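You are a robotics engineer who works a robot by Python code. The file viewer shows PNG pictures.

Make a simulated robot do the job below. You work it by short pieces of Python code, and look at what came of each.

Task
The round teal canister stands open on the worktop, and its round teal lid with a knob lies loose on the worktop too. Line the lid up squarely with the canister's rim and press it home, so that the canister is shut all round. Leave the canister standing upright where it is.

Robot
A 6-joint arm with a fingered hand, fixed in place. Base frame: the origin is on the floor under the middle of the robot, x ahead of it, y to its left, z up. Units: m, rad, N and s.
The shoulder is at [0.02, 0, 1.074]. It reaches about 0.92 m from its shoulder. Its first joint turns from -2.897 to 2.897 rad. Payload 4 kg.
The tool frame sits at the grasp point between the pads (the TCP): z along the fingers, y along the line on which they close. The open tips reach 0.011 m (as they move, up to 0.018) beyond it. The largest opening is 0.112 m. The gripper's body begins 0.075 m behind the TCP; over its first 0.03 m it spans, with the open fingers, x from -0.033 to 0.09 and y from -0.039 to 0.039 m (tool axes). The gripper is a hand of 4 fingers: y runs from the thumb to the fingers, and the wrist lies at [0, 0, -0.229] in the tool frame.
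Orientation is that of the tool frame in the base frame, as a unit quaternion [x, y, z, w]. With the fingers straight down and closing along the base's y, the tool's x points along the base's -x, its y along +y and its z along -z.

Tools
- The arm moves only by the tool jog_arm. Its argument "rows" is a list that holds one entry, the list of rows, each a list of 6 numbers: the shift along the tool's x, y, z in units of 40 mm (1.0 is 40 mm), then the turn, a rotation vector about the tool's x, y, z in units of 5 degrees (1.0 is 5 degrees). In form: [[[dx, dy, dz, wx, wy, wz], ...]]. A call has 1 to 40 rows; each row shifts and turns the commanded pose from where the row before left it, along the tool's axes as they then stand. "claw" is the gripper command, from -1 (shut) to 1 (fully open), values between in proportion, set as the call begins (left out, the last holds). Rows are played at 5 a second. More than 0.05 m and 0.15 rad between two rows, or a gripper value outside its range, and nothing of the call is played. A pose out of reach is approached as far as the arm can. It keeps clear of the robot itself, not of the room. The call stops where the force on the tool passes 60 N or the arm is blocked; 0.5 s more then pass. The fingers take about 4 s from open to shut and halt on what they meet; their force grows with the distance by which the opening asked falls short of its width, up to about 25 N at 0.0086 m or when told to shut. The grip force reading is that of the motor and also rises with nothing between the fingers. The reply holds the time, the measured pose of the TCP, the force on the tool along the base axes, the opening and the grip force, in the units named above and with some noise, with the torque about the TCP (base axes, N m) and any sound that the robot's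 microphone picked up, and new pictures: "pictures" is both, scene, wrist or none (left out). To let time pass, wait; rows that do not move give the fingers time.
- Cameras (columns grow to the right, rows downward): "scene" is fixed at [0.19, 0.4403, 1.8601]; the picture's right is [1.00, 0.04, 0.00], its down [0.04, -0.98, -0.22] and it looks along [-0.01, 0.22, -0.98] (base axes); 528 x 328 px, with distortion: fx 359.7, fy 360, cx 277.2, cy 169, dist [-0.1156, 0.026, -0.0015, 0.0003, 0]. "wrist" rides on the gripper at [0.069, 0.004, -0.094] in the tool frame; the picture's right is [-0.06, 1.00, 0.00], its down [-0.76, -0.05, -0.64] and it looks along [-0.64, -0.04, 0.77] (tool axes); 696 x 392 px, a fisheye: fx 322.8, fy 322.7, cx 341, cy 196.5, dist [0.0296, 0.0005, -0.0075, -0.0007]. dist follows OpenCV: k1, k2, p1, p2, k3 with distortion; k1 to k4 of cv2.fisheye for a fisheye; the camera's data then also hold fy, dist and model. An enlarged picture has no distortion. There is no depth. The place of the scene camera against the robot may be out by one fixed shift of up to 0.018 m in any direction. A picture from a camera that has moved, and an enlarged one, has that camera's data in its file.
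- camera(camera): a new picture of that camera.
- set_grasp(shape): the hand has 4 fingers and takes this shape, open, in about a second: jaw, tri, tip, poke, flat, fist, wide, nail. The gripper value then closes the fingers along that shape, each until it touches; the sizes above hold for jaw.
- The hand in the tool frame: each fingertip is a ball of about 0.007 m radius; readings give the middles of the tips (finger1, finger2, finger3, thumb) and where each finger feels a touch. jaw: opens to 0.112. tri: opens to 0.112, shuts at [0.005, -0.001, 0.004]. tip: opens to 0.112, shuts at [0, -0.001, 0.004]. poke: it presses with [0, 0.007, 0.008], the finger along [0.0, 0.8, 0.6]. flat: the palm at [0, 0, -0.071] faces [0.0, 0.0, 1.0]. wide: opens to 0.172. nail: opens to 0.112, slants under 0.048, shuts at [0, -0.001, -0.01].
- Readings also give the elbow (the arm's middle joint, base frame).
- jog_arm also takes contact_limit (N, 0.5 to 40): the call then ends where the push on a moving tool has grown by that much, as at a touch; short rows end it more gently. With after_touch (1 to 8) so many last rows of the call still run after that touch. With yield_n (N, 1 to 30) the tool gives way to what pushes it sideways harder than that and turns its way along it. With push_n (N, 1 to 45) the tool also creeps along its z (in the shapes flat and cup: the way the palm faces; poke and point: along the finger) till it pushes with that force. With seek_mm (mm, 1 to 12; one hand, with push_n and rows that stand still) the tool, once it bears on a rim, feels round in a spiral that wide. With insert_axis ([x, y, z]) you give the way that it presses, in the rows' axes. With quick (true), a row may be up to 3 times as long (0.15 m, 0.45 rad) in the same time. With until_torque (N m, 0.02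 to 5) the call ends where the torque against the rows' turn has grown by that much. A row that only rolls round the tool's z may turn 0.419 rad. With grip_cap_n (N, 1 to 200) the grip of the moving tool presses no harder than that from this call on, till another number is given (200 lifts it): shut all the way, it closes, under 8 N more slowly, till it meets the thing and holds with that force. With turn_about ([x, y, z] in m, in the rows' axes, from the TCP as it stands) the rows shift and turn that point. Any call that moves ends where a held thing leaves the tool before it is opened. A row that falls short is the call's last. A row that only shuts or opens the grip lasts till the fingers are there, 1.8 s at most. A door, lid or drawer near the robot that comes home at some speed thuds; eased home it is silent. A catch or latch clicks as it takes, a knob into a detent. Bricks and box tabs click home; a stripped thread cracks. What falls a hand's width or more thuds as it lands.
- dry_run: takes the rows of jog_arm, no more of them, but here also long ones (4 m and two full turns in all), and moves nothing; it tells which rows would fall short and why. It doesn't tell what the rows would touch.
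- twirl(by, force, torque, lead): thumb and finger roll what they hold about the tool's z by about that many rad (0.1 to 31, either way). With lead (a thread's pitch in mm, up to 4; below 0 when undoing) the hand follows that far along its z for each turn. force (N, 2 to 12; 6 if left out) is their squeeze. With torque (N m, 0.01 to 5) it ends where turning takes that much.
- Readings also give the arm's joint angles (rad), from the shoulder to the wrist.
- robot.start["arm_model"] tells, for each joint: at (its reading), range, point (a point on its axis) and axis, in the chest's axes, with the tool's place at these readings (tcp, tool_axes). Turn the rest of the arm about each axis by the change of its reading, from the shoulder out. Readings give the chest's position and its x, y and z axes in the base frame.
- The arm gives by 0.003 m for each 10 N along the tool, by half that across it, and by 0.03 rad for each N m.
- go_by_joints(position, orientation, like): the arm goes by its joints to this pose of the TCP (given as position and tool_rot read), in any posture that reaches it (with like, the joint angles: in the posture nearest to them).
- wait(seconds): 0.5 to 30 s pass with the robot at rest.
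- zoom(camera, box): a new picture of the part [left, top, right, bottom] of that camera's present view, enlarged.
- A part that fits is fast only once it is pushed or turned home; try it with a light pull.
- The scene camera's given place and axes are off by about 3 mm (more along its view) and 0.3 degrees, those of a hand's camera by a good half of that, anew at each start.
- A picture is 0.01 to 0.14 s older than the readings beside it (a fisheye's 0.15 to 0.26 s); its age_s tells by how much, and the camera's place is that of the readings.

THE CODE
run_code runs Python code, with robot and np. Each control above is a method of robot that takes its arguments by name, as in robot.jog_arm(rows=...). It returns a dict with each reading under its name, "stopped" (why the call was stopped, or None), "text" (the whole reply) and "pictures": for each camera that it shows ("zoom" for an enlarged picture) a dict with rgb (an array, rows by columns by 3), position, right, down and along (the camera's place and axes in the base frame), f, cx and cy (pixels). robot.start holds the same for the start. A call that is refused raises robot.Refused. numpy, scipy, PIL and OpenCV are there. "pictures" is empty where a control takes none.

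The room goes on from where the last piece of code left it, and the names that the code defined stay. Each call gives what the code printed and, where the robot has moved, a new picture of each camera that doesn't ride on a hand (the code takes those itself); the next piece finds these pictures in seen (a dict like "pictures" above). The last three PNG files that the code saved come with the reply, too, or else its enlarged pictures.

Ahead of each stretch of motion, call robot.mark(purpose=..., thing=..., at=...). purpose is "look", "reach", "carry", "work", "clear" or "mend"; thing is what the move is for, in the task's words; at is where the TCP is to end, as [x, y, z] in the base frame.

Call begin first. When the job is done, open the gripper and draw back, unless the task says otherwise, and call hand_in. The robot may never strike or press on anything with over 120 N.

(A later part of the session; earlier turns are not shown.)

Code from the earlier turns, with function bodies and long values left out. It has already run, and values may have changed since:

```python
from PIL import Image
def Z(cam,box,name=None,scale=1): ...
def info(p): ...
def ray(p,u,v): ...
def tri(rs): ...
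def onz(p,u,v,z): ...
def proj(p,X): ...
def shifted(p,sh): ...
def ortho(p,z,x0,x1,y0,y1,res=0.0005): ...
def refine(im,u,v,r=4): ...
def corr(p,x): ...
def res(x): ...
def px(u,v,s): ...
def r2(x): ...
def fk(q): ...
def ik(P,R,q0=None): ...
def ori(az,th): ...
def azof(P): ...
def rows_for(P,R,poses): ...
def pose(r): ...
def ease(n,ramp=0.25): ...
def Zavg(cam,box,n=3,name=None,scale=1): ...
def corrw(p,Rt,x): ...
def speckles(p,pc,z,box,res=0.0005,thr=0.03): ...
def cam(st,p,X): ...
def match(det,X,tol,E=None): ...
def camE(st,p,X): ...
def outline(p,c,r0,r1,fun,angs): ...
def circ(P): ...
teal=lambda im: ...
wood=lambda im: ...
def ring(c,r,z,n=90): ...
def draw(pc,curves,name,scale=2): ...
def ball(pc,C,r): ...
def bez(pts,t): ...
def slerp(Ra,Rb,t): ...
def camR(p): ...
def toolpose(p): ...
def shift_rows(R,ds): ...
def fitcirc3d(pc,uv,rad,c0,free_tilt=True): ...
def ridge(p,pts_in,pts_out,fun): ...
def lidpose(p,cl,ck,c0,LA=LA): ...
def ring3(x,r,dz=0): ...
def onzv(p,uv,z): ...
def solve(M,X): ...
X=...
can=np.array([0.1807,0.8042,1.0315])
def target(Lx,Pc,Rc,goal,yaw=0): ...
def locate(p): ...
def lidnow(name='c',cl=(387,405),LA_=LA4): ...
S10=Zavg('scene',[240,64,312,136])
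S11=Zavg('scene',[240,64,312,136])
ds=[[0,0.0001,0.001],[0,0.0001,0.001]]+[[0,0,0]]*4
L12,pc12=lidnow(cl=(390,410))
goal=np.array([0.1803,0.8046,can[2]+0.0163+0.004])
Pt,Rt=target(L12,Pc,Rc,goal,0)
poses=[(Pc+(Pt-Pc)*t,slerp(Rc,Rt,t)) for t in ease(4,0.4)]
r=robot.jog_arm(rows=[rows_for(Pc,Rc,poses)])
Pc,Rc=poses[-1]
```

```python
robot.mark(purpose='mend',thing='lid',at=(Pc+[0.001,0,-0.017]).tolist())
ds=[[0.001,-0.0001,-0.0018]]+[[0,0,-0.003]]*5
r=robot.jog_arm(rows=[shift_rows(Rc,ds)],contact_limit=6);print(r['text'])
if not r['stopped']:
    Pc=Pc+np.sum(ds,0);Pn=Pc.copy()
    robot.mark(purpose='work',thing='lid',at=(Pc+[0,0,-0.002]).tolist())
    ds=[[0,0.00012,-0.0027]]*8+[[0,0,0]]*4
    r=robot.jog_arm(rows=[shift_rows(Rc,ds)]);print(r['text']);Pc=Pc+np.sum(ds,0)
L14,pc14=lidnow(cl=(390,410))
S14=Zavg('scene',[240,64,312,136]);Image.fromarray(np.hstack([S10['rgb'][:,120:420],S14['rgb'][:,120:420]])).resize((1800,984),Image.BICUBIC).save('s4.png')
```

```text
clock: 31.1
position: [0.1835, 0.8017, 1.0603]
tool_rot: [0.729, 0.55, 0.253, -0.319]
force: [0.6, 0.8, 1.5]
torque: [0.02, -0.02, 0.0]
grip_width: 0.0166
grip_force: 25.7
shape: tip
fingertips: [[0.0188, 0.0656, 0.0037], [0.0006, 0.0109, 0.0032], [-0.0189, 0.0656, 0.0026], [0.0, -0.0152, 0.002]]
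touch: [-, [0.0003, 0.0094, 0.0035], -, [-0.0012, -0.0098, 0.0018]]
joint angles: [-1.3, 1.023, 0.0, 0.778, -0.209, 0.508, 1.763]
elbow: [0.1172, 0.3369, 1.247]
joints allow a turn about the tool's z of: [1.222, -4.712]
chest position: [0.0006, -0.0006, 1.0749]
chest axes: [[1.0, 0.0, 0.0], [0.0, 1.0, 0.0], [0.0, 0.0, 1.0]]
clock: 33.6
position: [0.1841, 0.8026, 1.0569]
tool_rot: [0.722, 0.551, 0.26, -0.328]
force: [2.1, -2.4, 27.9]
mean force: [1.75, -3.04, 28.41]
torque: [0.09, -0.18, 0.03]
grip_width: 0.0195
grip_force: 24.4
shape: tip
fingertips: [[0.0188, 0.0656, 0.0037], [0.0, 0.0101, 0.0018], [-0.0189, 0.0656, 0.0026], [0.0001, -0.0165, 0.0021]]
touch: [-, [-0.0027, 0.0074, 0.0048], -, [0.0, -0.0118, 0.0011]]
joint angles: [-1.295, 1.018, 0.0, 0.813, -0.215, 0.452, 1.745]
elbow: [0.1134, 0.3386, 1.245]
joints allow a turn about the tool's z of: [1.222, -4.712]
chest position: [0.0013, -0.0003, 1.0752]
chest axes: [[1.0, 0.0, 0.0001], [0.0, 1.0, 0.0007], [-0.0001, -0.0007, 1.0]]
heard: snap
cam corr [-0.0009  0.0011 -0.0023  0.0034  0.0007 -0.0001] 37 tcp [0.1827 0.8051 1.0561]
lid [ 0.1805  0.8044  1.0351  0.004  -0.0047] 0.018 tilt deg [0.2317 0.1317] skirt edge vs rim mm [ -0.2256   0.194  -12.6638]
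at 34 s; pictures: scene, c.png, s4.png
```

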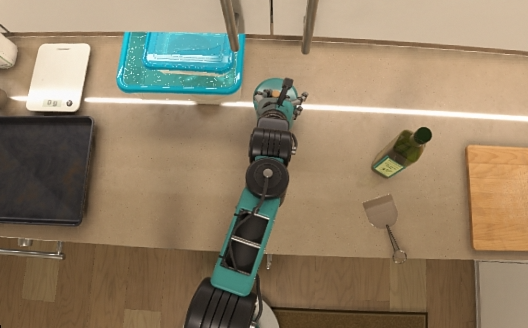

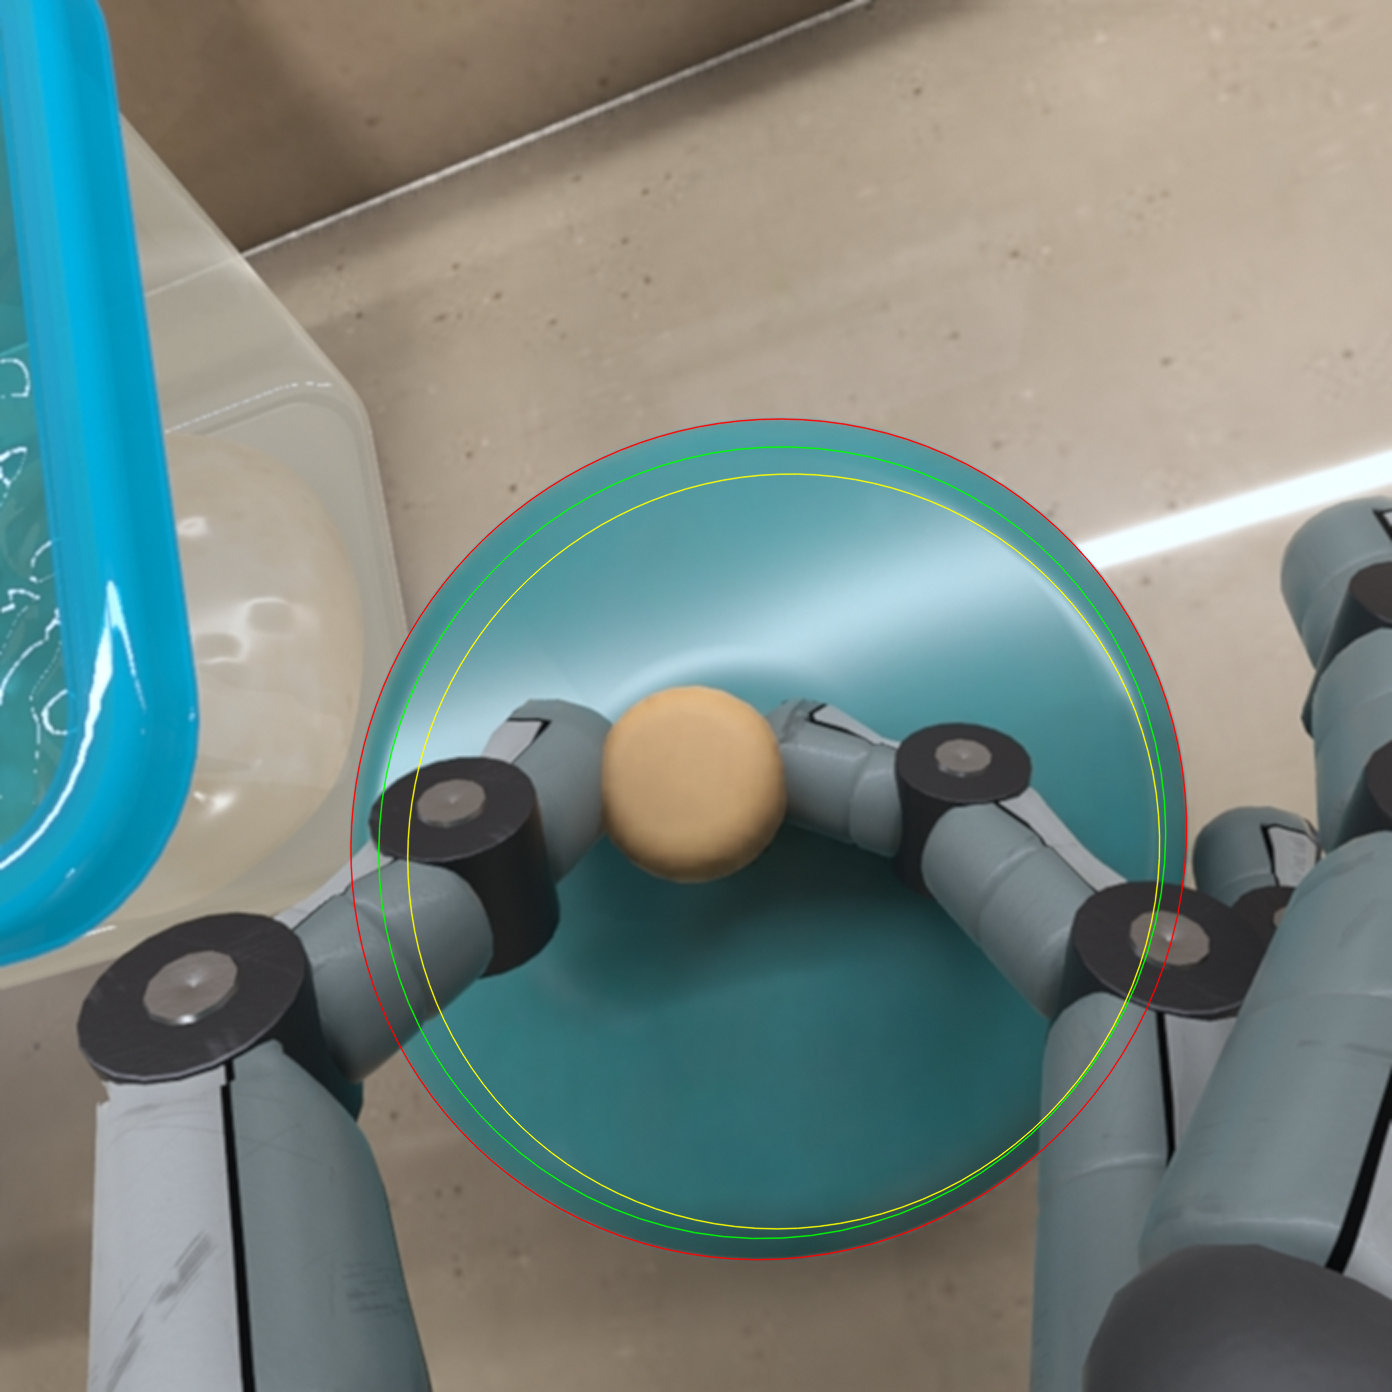

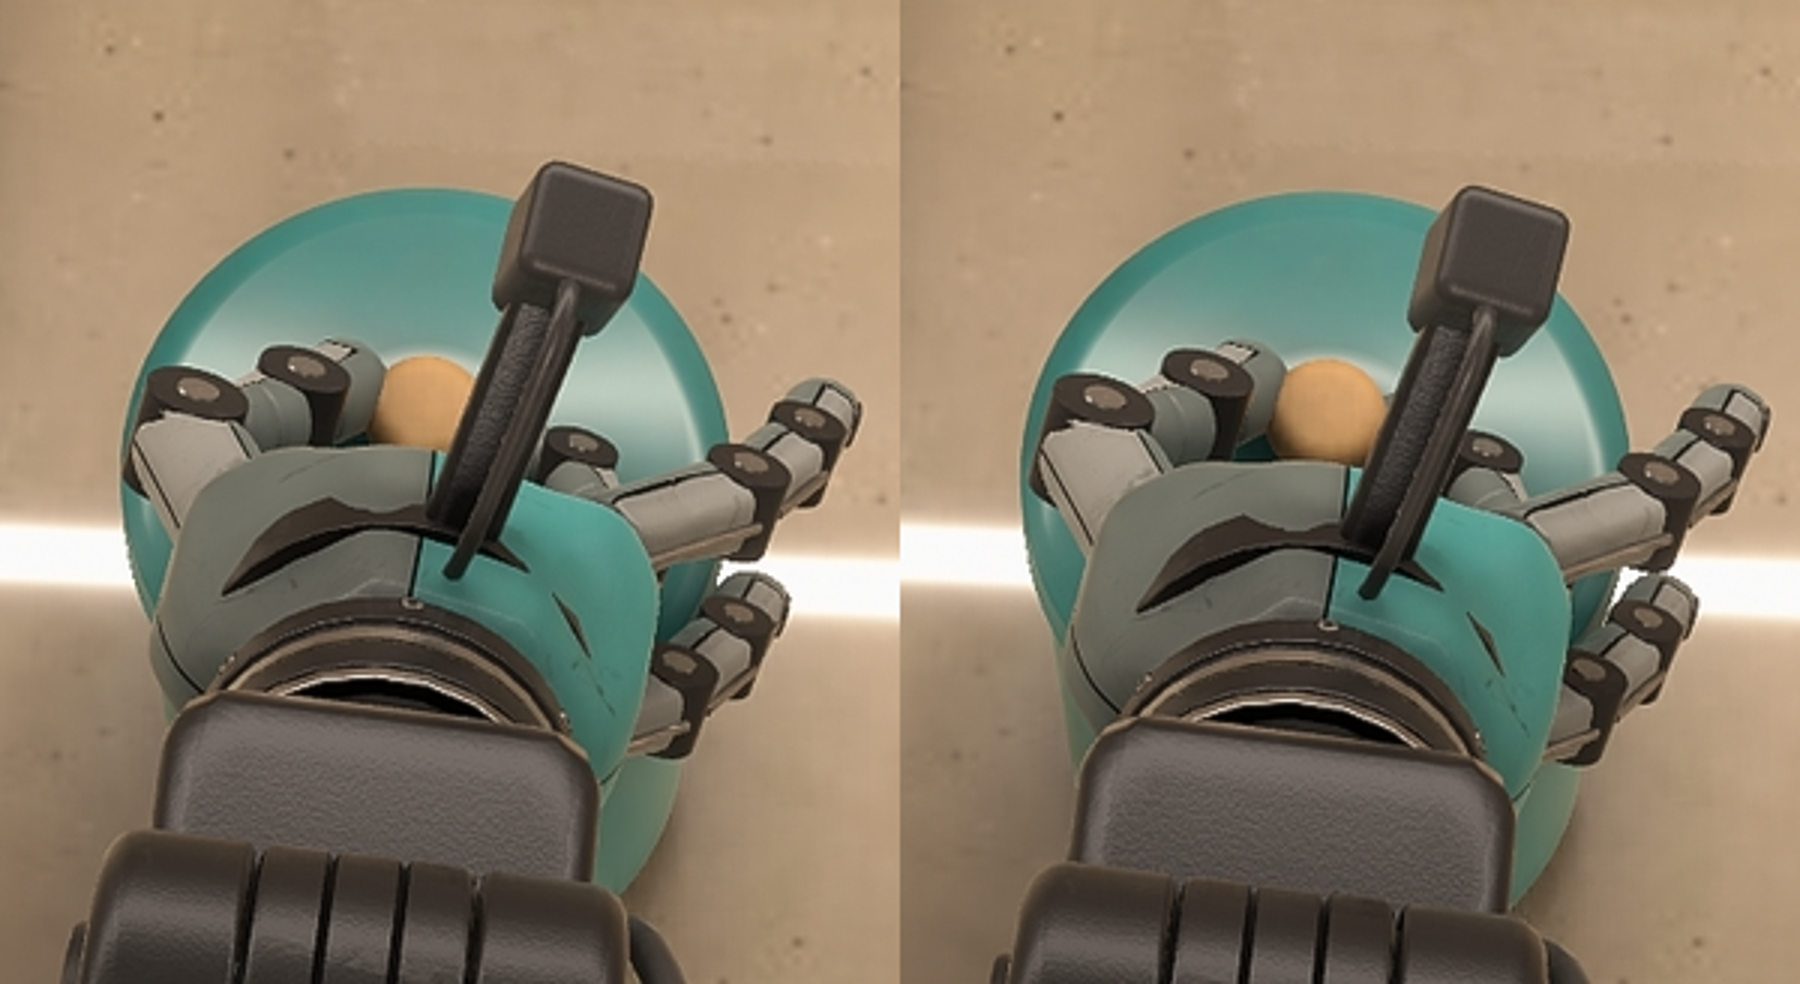

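```python
robot.mark(purpose='work',thing='lid',at=[0.183,0.8025,1.059])
ds=[[0,-0.0002,0.006],[0,-0.0002,0.006],[0,-0.0002,0.0045],[0,-0.0001,0.002]]+[[0,0,0]]*4
r=robot.jog_arm(rows=[shift_rows(Rc,ds)]);Pc=Pc+np.sum(ds,0)
print(r['clock'],r['position'],r['mean force'],r.get('heard'),r['grip_width'])
for i in range(4):
    F=r['mean force'][2]
    if F<-1.0 or 'heard' in r['text']: break
    d=float(np.clip((F+1.2)/1.3*0.7,0.25,2.0))/1000
    ds=[[0,0,d]]+[[0,0,0]]*4
    r=robot.jog_arm(rows=[shift_rows(Rc,ds)]);Pc=Pc+np.sum(ds,0)
    print(round(d*1000,2),r['clock'],r['position'],r['mean force'],r.get('heard'),r['grip_width'])
print(r['text'],Pc-Pn)
L15,pc15=lidnow(cl=(390,410))
```

```text
35.3 [0.1832, 0.8014, 1.0588] [-0.28, 0.21, 4.03] None 0.019
2.0 36.4 [0.1832, 0.8014, 1.0589] [-0.27, -0.2, 1.3] None 0.0186
1.35 37.6 [0.1836, 0.8023, 1.0598] [0.24, -0.14, -0.58] pop 0.018
clock: 37.6
position: [0.1836, 0.8023, 1.0598]
tool_rot: [0.727, 0.552, 0.25, -0.322]
force: [0.3, 0.2, -0.7]
mean force: [0.24, -0.14, -0.58]
torque: [0.0, 0.01, -0.03]
grip_width: 0.018
grip_force: 25.3
shape: tip
fingertips: [[0.0188, 0.0656, 0.0037], [0.0001, 0.0117, 0.0028], [-0.0189, 0.0656, 0.0026], [-0.0006, -0.0164, 0.003]]
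touch: [-, [-0.0008, 0.0082, 0.0034], -, [-0.0005, -0.0112, 0.0012]]
joint angles: [-1.295, 1.025, 0.0, 0.773, -0.225, 0.51, 1.765]
elbow: [0.1159, 0.3373, 1.2461]
joints allow a turn about the tool's z of: [1.222, -4.712]
chest position: [0.001, 0.0009, 1.0745]
chest axes: [[1.0, 0.0, 0.0], [0.0, 1.0, 0.0], [0.0, 0.0, 1.0]]
heard: pop [0.     0.0003 0.0002]
cam corr [ 0.0002  0.0015 -0.0036  0.0081  0.0018 -0.    ] 34 tcp [0.1821 0.8034 1.0582]
lid [ 0.1808  0.8037  1.0361 -0.0106 -0.0054] 0.018 tilt deg [-0.61    0.0903] skirt edge vs rim mm [  0.2642  -0.5141 -11.6866]
at 38 s; pictures: scene, c.png
```

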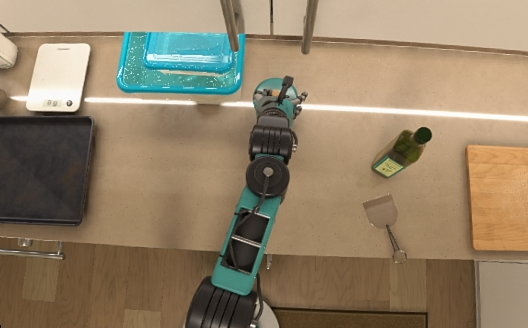

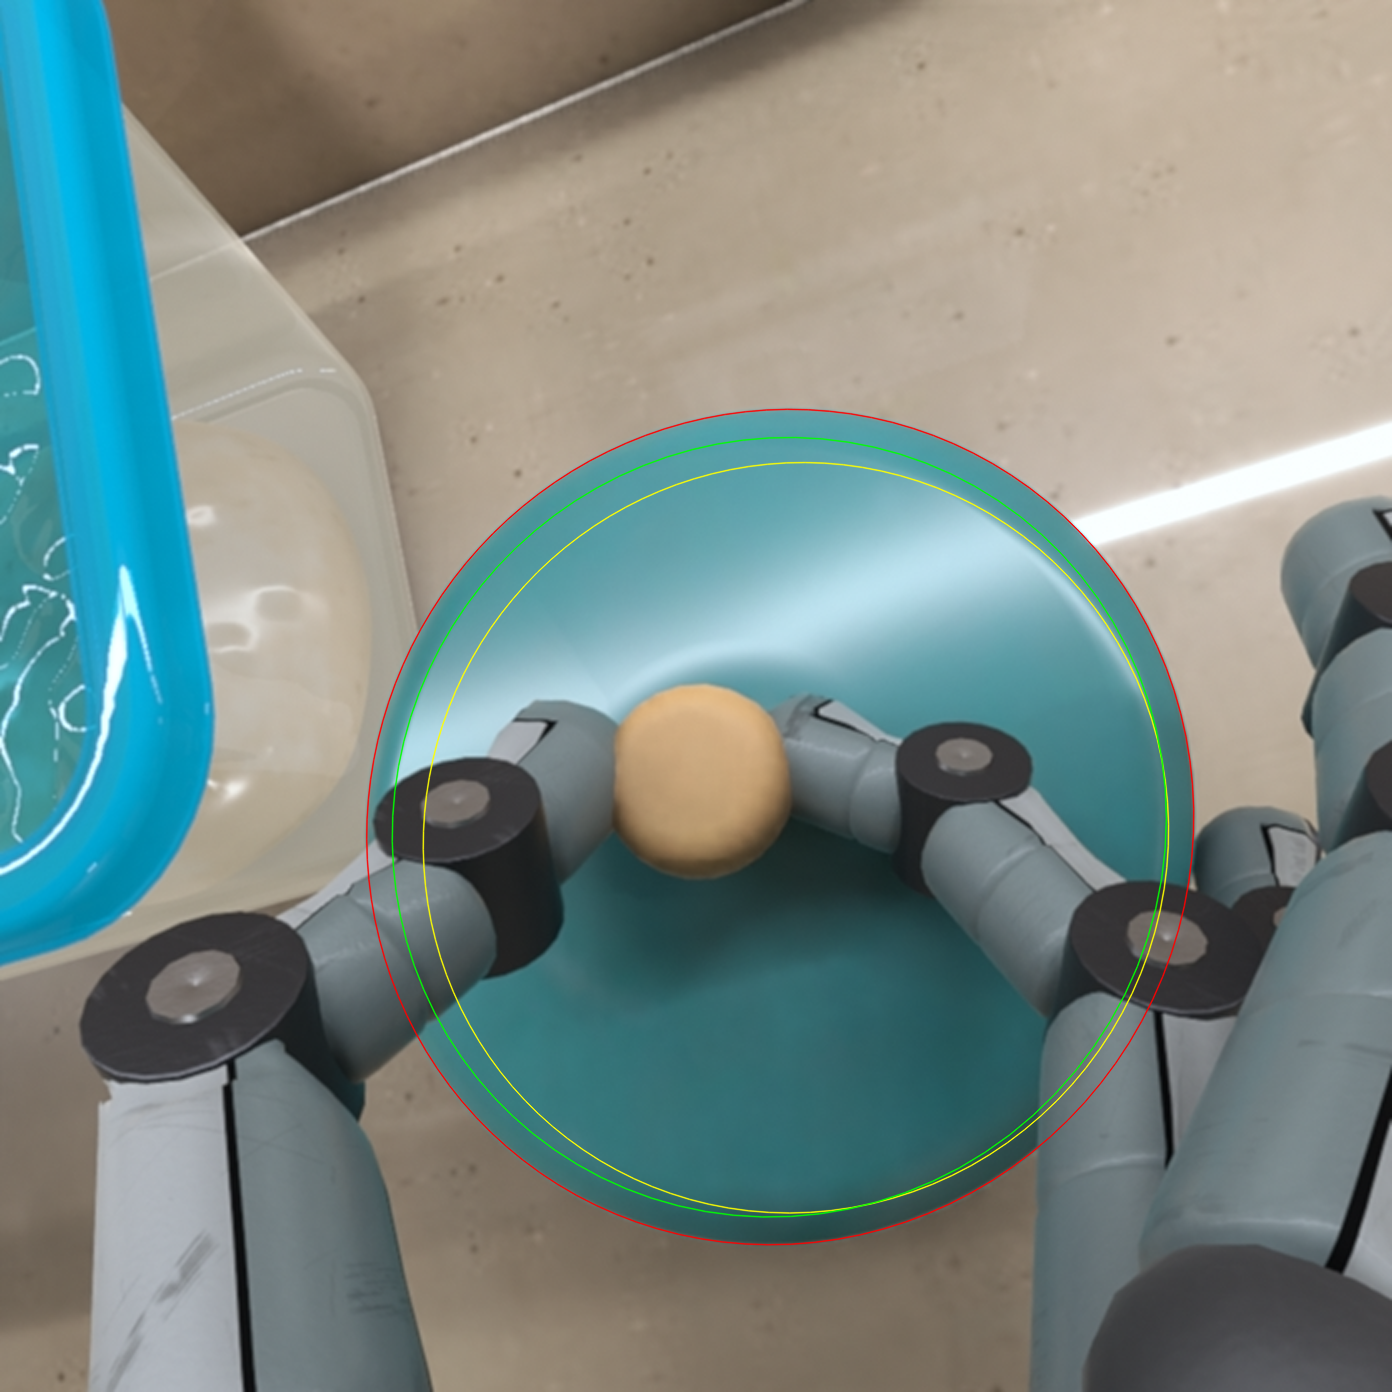

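```python
Pc=np.array([0.1821,0.8036,1.0585])
goal=np.array([0.1805,0.8044,can[2]+0.0163+0.004])
Pt,Rt=target(L15,Pc,Rc,goal,0)
poses=[(Pc+(Pt-Pc)*t,slerp(Rc,Rt,t)) for t in ease(4,0.4)]
robot.mark(purpose='mend',thing='lid',at=Pt.tolist())
r=robot.jog_arm(rows=[rows_for(Pc,Rc,poses)]);print(r['text']);Pc,Rc=poses[-1]
L16,pc16=lidnow(cl=(390,412))
```

```text
clock: 38.8
position: [0.1829, 0.8031, 1.0744]
tool_rot: [0.729, 0.55, 0.247, -0.323]
force: [-0.4, -0.8, -0.2]
torque: [-0.04, 0.01, -0.01]
grip_width: 0.018
grip_force: 24.6
shape: tip
fingertips: [[0.0188, 0.0656, 0.0037], [0.0001, 0.0117, 0.0028], [-0.0189, 0.0656, 0.0026], [-0.0006, -0.0164, 0.003]]
touch: [-, [-0.0006, 0.0081, 0.0032], -, [-0.0011, -0.0108, 0.0022]]
joint angles: [-1.292, 1.03, 0.0, 0.717, -0.241, 0.564, 1.787]
elbow: [0.1172, 0.3381, 1.2411]
joints allow a turn about the tool's z of: [1.222, -4.712]
chest position: [0.001, 0.0009, 1.0745]
chest axes: [[1.0, 0.0, 0.0], [0.0, 1.0, 0.0], [0.0, 0.0, 1.0]]
cam corr [-0.001   0.0025 -0.0032  0.0065  0.0016 -0.0005] 36 tcp [0.1818 0.805  1.072 ]
lid [ 0.1804  0.8049  1.0498 -0.0081  0.0053] 0.018 tilt deg [-0.4642  0.7065] skirt edge vs rim mm [-0.1232  0.5433  2.0204]
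at 39 s; pictures: scene, c.png
```

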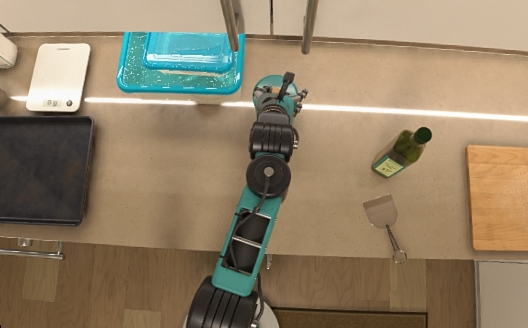

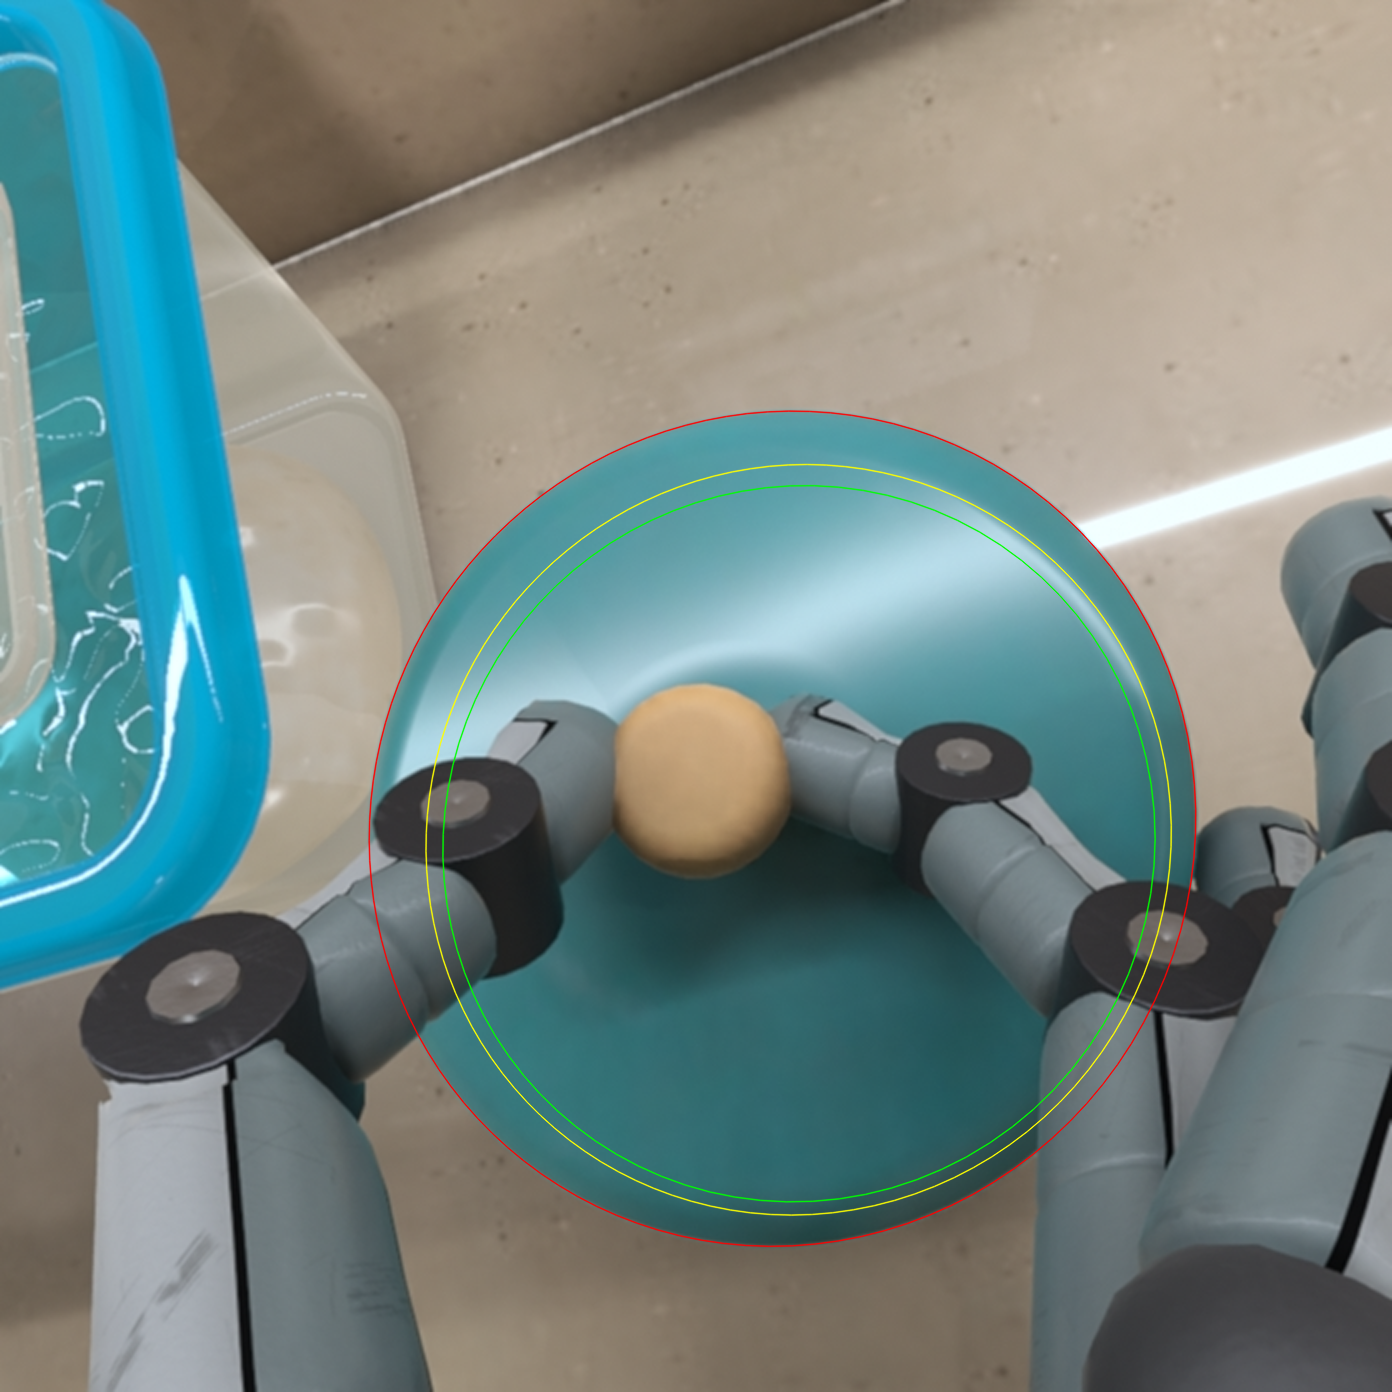

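```python
Pc=np.array([0.1818,0.8050,1.0720])
Pt,Rt=target(L16,Pc,Rc,np.array([0.1805,0.8044,L16[2]-0.001]),0)
poses=[(Pt,Rt)]+[(Pt+[0,0,-0.0034*(i+1)],Rt) for i in range(4)]
robot.mark(purpose='mend',thing='lid',at=poses[-1][0].tolist())
r=robot.jog_arm(rows=[rows_for(Pc,Rc,poses)],contact_limit=6);print(r['text'])
if not r['stopped']:
    Pc,Rc=poses[-1];Pn=Pc.copy()
    robot.mark(purpose='work',thing='lid',at=(Pc+[0,0,-0.002]).tolist())
    ds=[[0,0.0001,-0.0028]]*6+[[0,0,0]]*3
    r=robot.jog_arm(rows=[shift_rows(Rc,ds)]);print(r['text']);Pc=Pc+np.sum(ds,0)
L17,pc17=lidnow(cl=(390,412))
S17=Zavg('scene',[240,64,312,136]);Image.fromarray(np.hstack([S14['rgb'][:,120:420],S17['rgb'][:,120:420]])).resize((1800,984),Image.BICUBIC).save('s4.png')
```

```text
clock: 40.2
position: [0.1824, 0.8015, 1.0605]
tool_rot: [0.727, 0.547, 0.248, -0.332]
force: [0.1, -0.3, -0.2]
torque: [-0.03, -0.05, 0.0]
grip_width: 0.0174
grip_force: 24.6
shape: tip
fingertips: [[0.0188, 0.0656, 0.0037], [0.0003, 0.0095, 0.0027], [-0.0189, 0.0656, 0.0026], [-0.0006, -0.0164, 0.003]]
touch: [-, [-0.0002, 0.0081, 0.0027], -, [-0.0008, -0.0113, 0.003]]
joint angles: [-1.288, 1.021, 0.0, 0.789, -0.244, 0.483, 1.78]
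elbow: [0.1169, 0.3383, 1.2449]
joints allow a turn about the tool's z of: [1.222, -4.712]
chest position: [0.001, 0.0009, 1.0745]
chest axes: [[1.0, 0.0, 0.0], [0.0, 1.0, 0.0], [0.0, 0.0, 1.0]]
clock: 42.1
position: [0.1835, 0.8024, 1.0567]
tool_rot: [0.723, 0.545, 0.256, -0.339]
force: [0.9, -1.0, 20.4]
mean force: [1.16, -1.1, 20.74]
torque: [0.1, -0.07, 0.0]
grip_width: 0.0177
grip_force: 25.3
shape: tip
fingertips: [[0.0188, 0.0656, 0.0037], [0.0003, 0.0095, 0.0027], [-0.0189, 0.0656, 0.0026], [-0.0001, -0.0166, 0.0014]]
touch: [-, [-0.0011, 0.0081, 0.0039], -, [0.0001, -0.0127, 0.0025]]
joint angles: [-1.286, 1.014, 0.0, 0.827, -0.239, 0.433, 1.766]
elbow: [0.1169, 0.3371, 1.247]
joints allow a turn about the tool's z of: [1.222, -4.712]
chest position: [0.0009, 0.0004, 1.0745]
chest axes: [[1.0, 0.0, 0.0001], [0.0, 1.0, 0.0005], [-0.0001, -0.0005, 1.0]]
heard: snap
cam corr [-0.0019  0.0017 -0.0013  0.0058 -0.0016  0.0035] 13 tcp [0.1823 0.8039 1.0556]
lid [ 0.1804  0.8037  1.0345 -0.0044 -0.0096] 0.023 tilt deg [-0.2527 -0.1518] skirt edge vs rim mm [ -0.2467  -0.44   -13.322 ]
at 42 s; pictures: scene, c.png, s4.png
```

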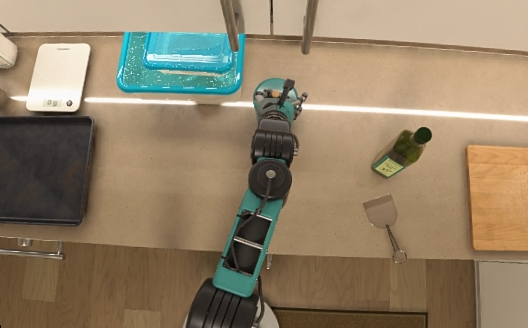

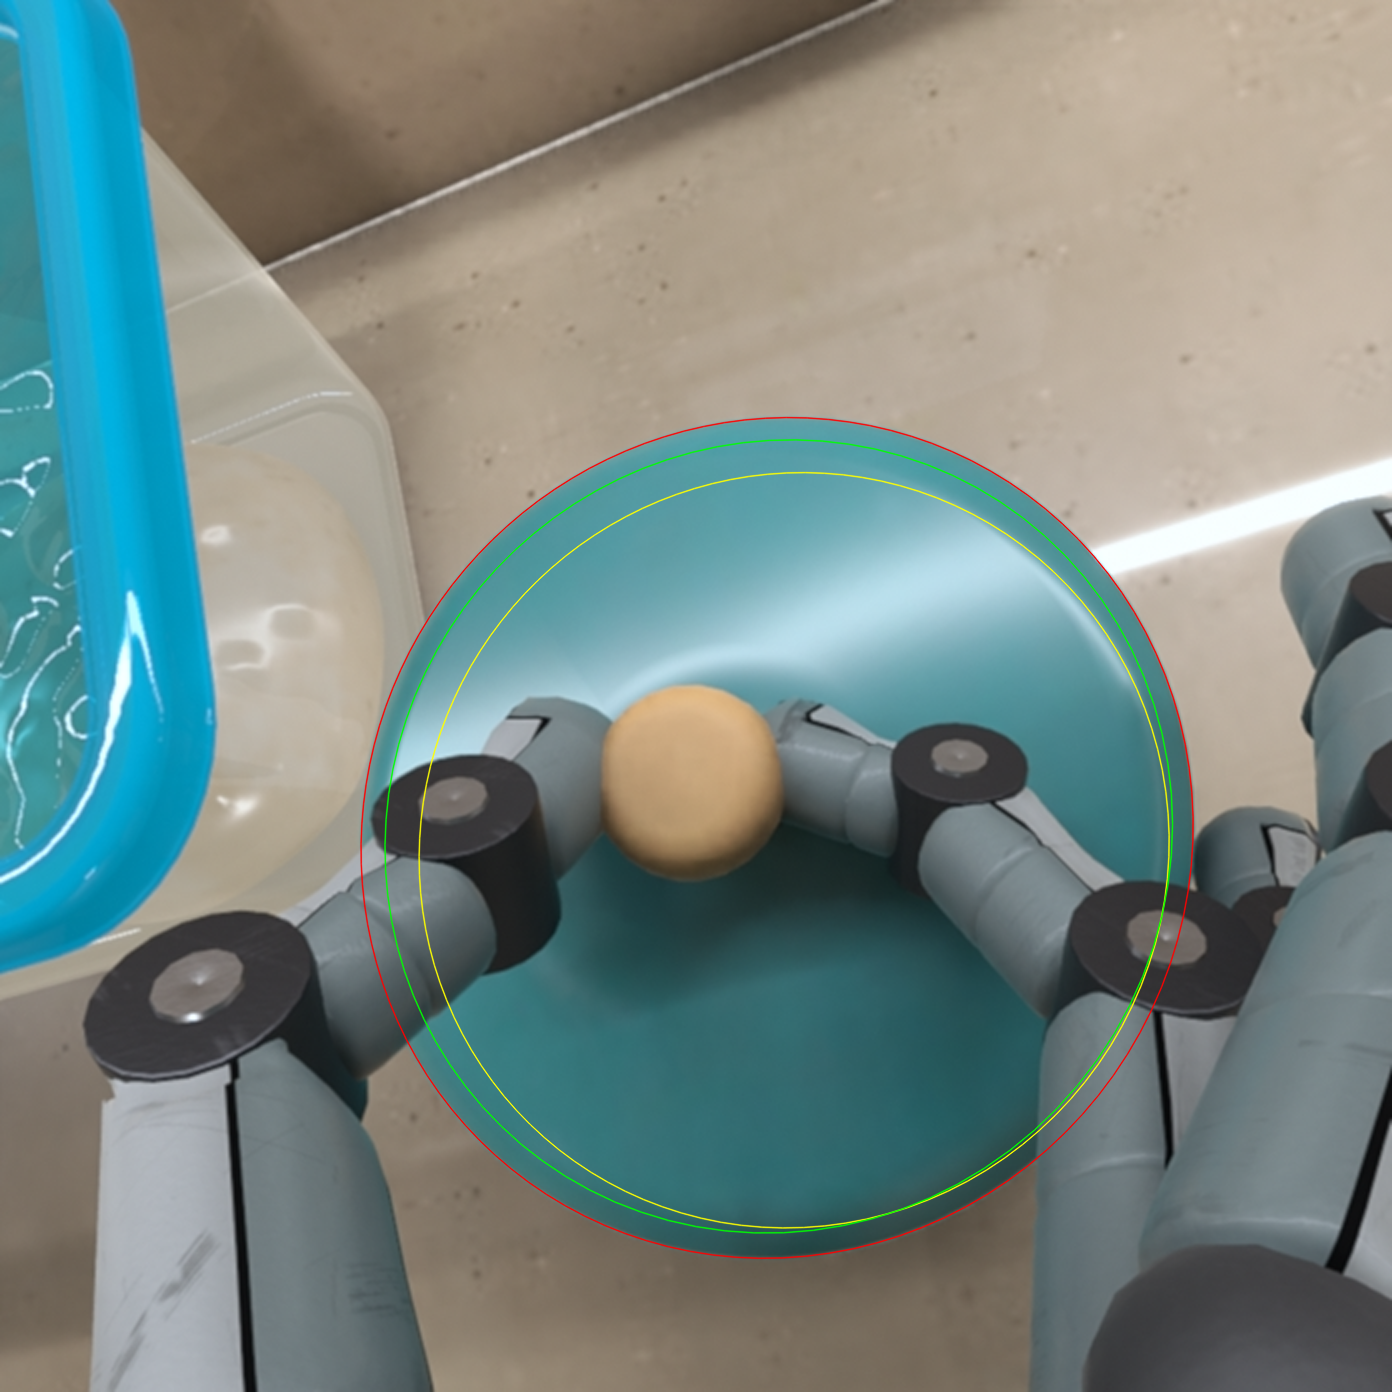

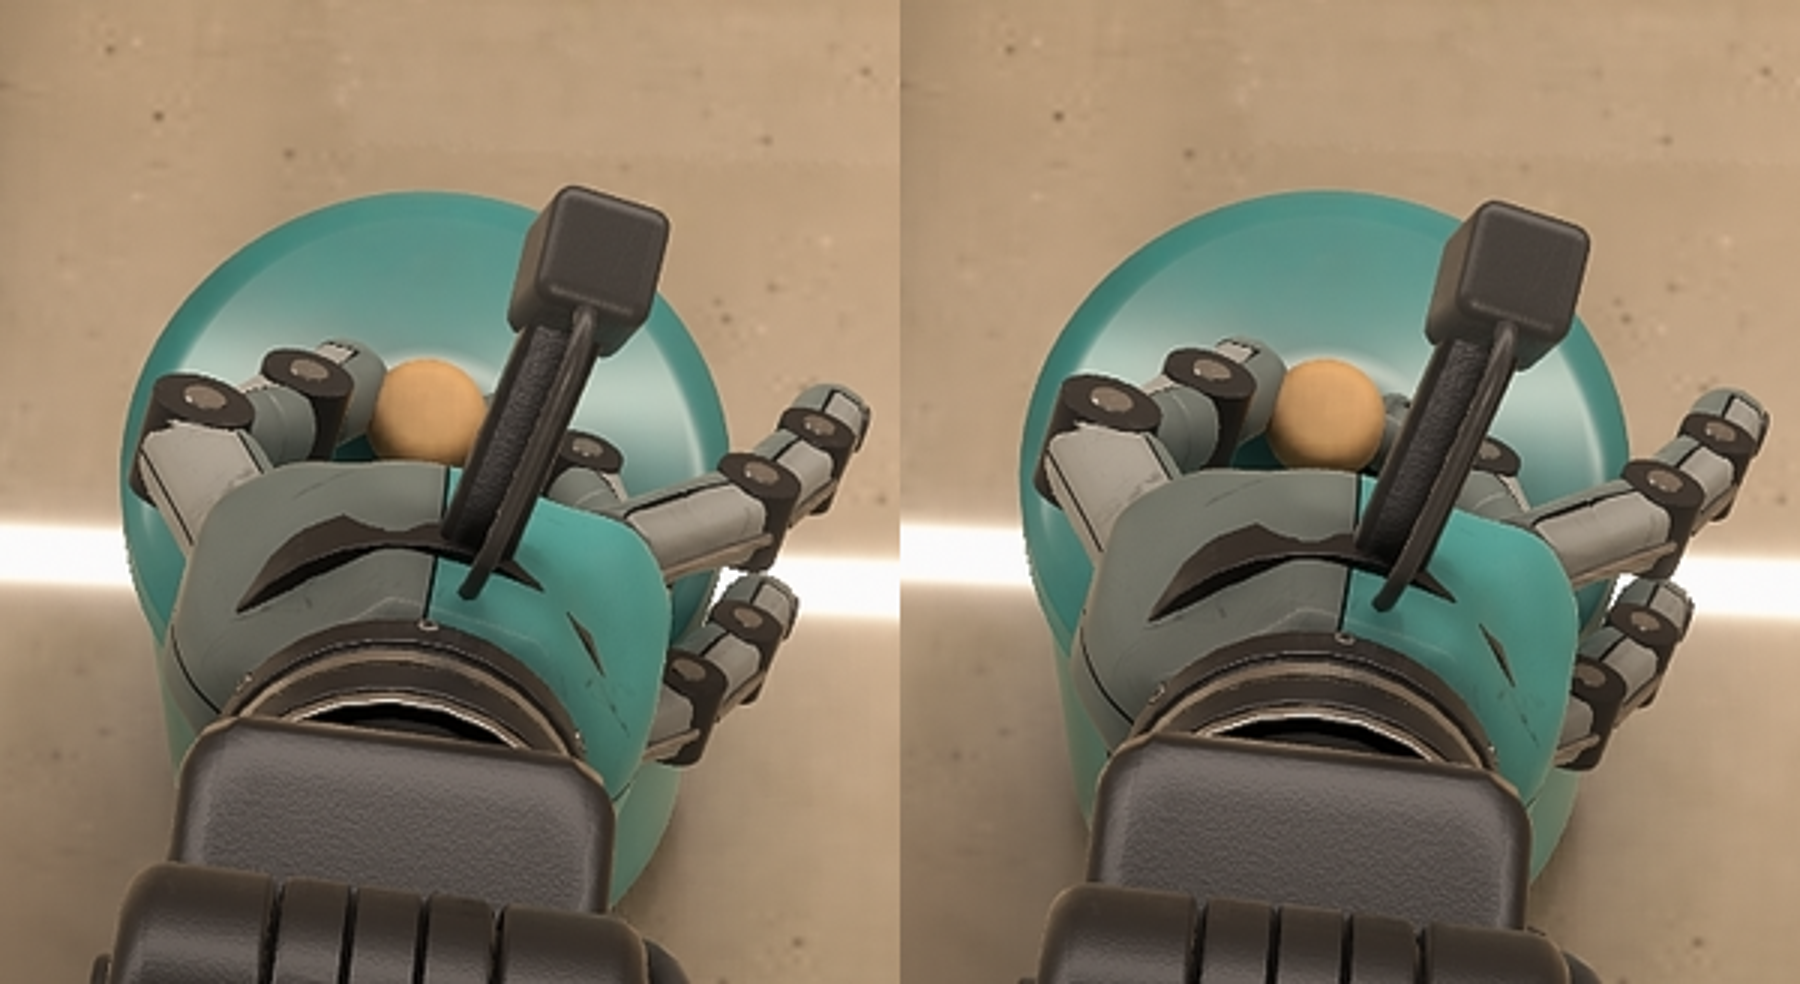

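```python
robot.mark(purpose='clear',thing='lid',at=[0.183,0.802,1.057])
ds=[[0,-0.0002,0.006],[0,-0.0002,0.005],[0,-0.0001,0.0023]]
r=robot.jog_arm(rows=[shift_rows(Rc,ds)]);Pc=Pc+np.sum(ds,0);print(r['clock'],r['force'],r.get('heard'))
if not r.get('heard'):
    r=robot.jog_arm(rows=[[[0]*6]],claw=-0.51);print(r['text'])
L18,pc18=lidnow(cl=(390,412))
```

```text
42.9 [-0.1, 0.3, 2.5] None
clock: 44.4
position: [0.1831, 0.8018, 1.0601]
tool_rot: [0.726, 0.547, 0.249, -0.334]
force: [-1.8, 0.6, 3.7]
mean force: [0.2, 0.38, 2.68]
torque: [-0.01, 0.04, -0.01]
grip_width: 0.0262
grip_force: 0.2
shape: tip
fingertips: [[0.0188, 0.0656, 0.0037], [-0.0002, 0.0136, 0.0022], [-0.0189, 0.0656, 0.0026], [0.0003, -0.021, 0.0006]]
touch: [-, [-0.0019, 0.0105, 0.0067], -, -]
joint angles: [-1.286, 1.021, 0.0, 0.798, -0.246, 0.471, 1.777]
elbow: [0.1142, 0.3383, 1.2454]
joints allow a turn about the tool's z of: [1.222, -4.712]
chest position: [0.001, 0.0009, 1.0745]
chest axes: [[1.0, 0.0, 0.0], [0.0, 1.0, 0.0], [0.0, 0.0, 1.0]]
cam corr [-0.0005  0.0018 -0.0038  0.008   0.0021 -0.0008] 35 tcp [0.1814 0.8035 1.0561]
lid [ 0.1801  0.8037  1.034  -0.0015 -0.0151] 0.02 tilt deg [-0.088  -0.4634] skirt edge vs rim mm [ -0.5303  -0.3974 -13.8217]
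at 44 s; pictures: scene, c.png
```

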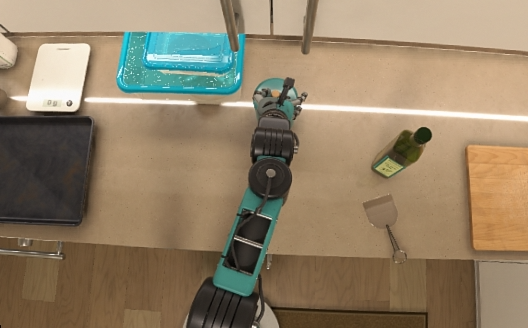

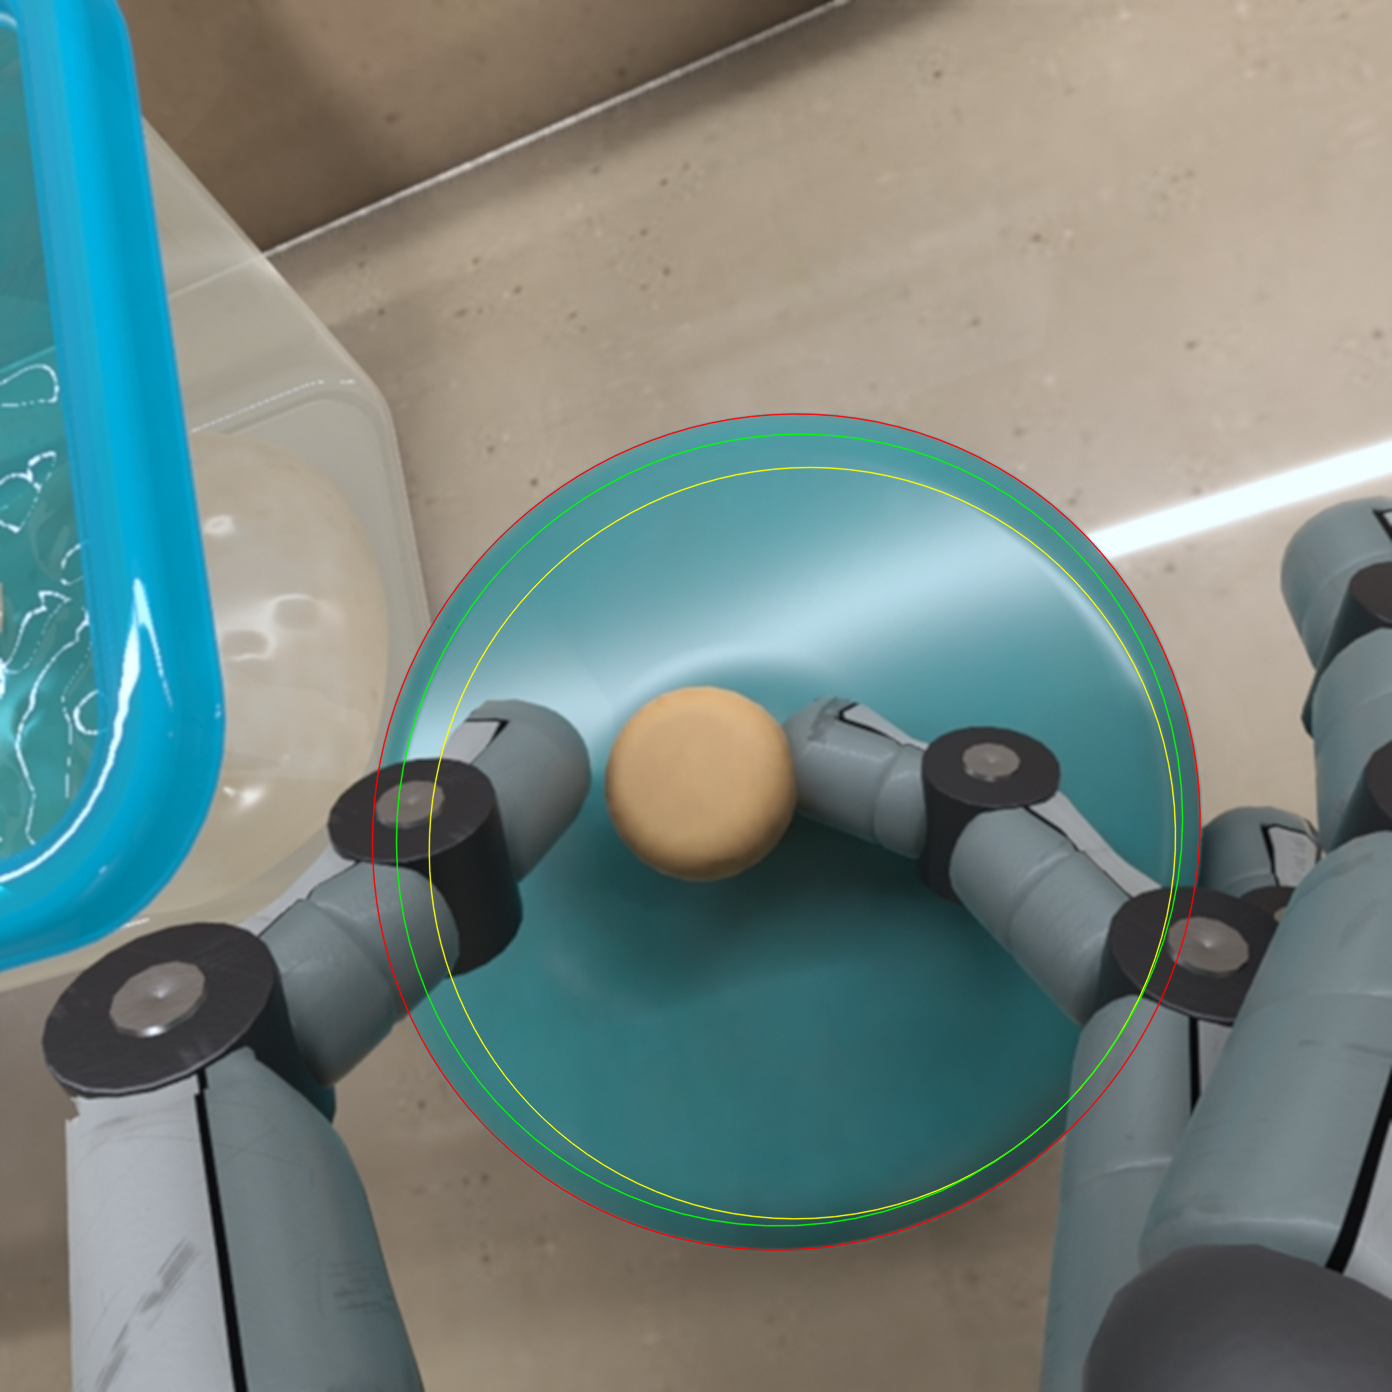

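```python
Pc=np.array([0.1825,0.8025,1.0555])
p1=Pc+[0.0008,0,0.0025];p2=p1+[0.0004,-0.001,0.002]
Pend=np.array([0.19,0.62,1.17])
poses=[(p1,Rc),(p2,Rc)]+[(bez([p2,p2+[0,-0.06,0.075],Pend],t),Rc) for t in ease(11,0.4)]
rows=rows_for(Pc,Rc,poses);t=robot.dry_run(rows=[rows])['text'];print(t)
if t.startswith('every'):
    robot.mark(purpose='clear',thing='lid',at=Pend.tolist())
    r=robot.jog_arm(rows=[rows],claw=1);print(r['text'])
```

```text
every row is in reach
fingertips at the last pose, as now bent (base frame): [[0.257, 0.621, 1.169], [0.202, 0.618, 1.167], [0.247, 0.597, 1.141], [0.17, 0.624, 1.174]]
clock: 47.5
position: [0.1903, 0.6191, 1.1712]
tool_rot: [0.727, 0.547, 0.247, -0.333]
force: [0.6, 0.3, 0.8]
torque: [0.0, -0.02, -0.01]
grip_width: 0.112
grip_force: 0.0
shape: tip
fingertips: [[0.0195, 0.0849, -0.0087], [0.0009, 0.0621, 0.0036], [-0.0196, 0.0863, -0.0104], [-0.0002, -0.0643, 0.0029]]
joint angles: [-1.154, 0.419, 0.0, 1.593, -0.33, 0.304, 1.672]
elbow: [0.0996, 0.1799, 1.4153]
joints allow a turn about the tool's z of: [1.222, -4.538]
chest position: [0.001, 0.0009, 1.0745]
chest axes: [[1.0, 0.0, 0.0], [0.0, 1.0, 0.0], [0.0, 0.0, 1.0]]
at 48 s; pictures: scene
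```

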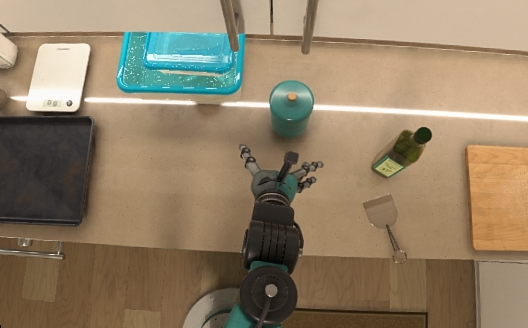

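```python
SF=Zavg('scene',[244,70,308,142]);pcS=camE('s',SF,X)
draw(pcS,[(ring3(L14,0.0551),(255,0,0)),(ring(can,0.0532,X[12]+0.001),(0,255,0))],'s4',3)
WF=Zavg('wrist',[260,0,460,60],name='c',scale=2)
SG=Zavg('scene',[240,64,312,136]);Image.fromarray(np.hstack([S17['rgb'][:,120:420],SG['rgb'][:,120:420]])).resize((1800,984),Image.BICUBIC).save('s5.png')
for p in (S14,S17,SG):
    o=outline(p,(262,162),88,112,teal,np.radians(np.r_[200:280:4]));print(np.linalg.norm(o-[262,162],axis=1).mean())
```

```text
100.3625
100.65
100.0875
at 48 s; pictures: s4.png, c.png, s5.png
```

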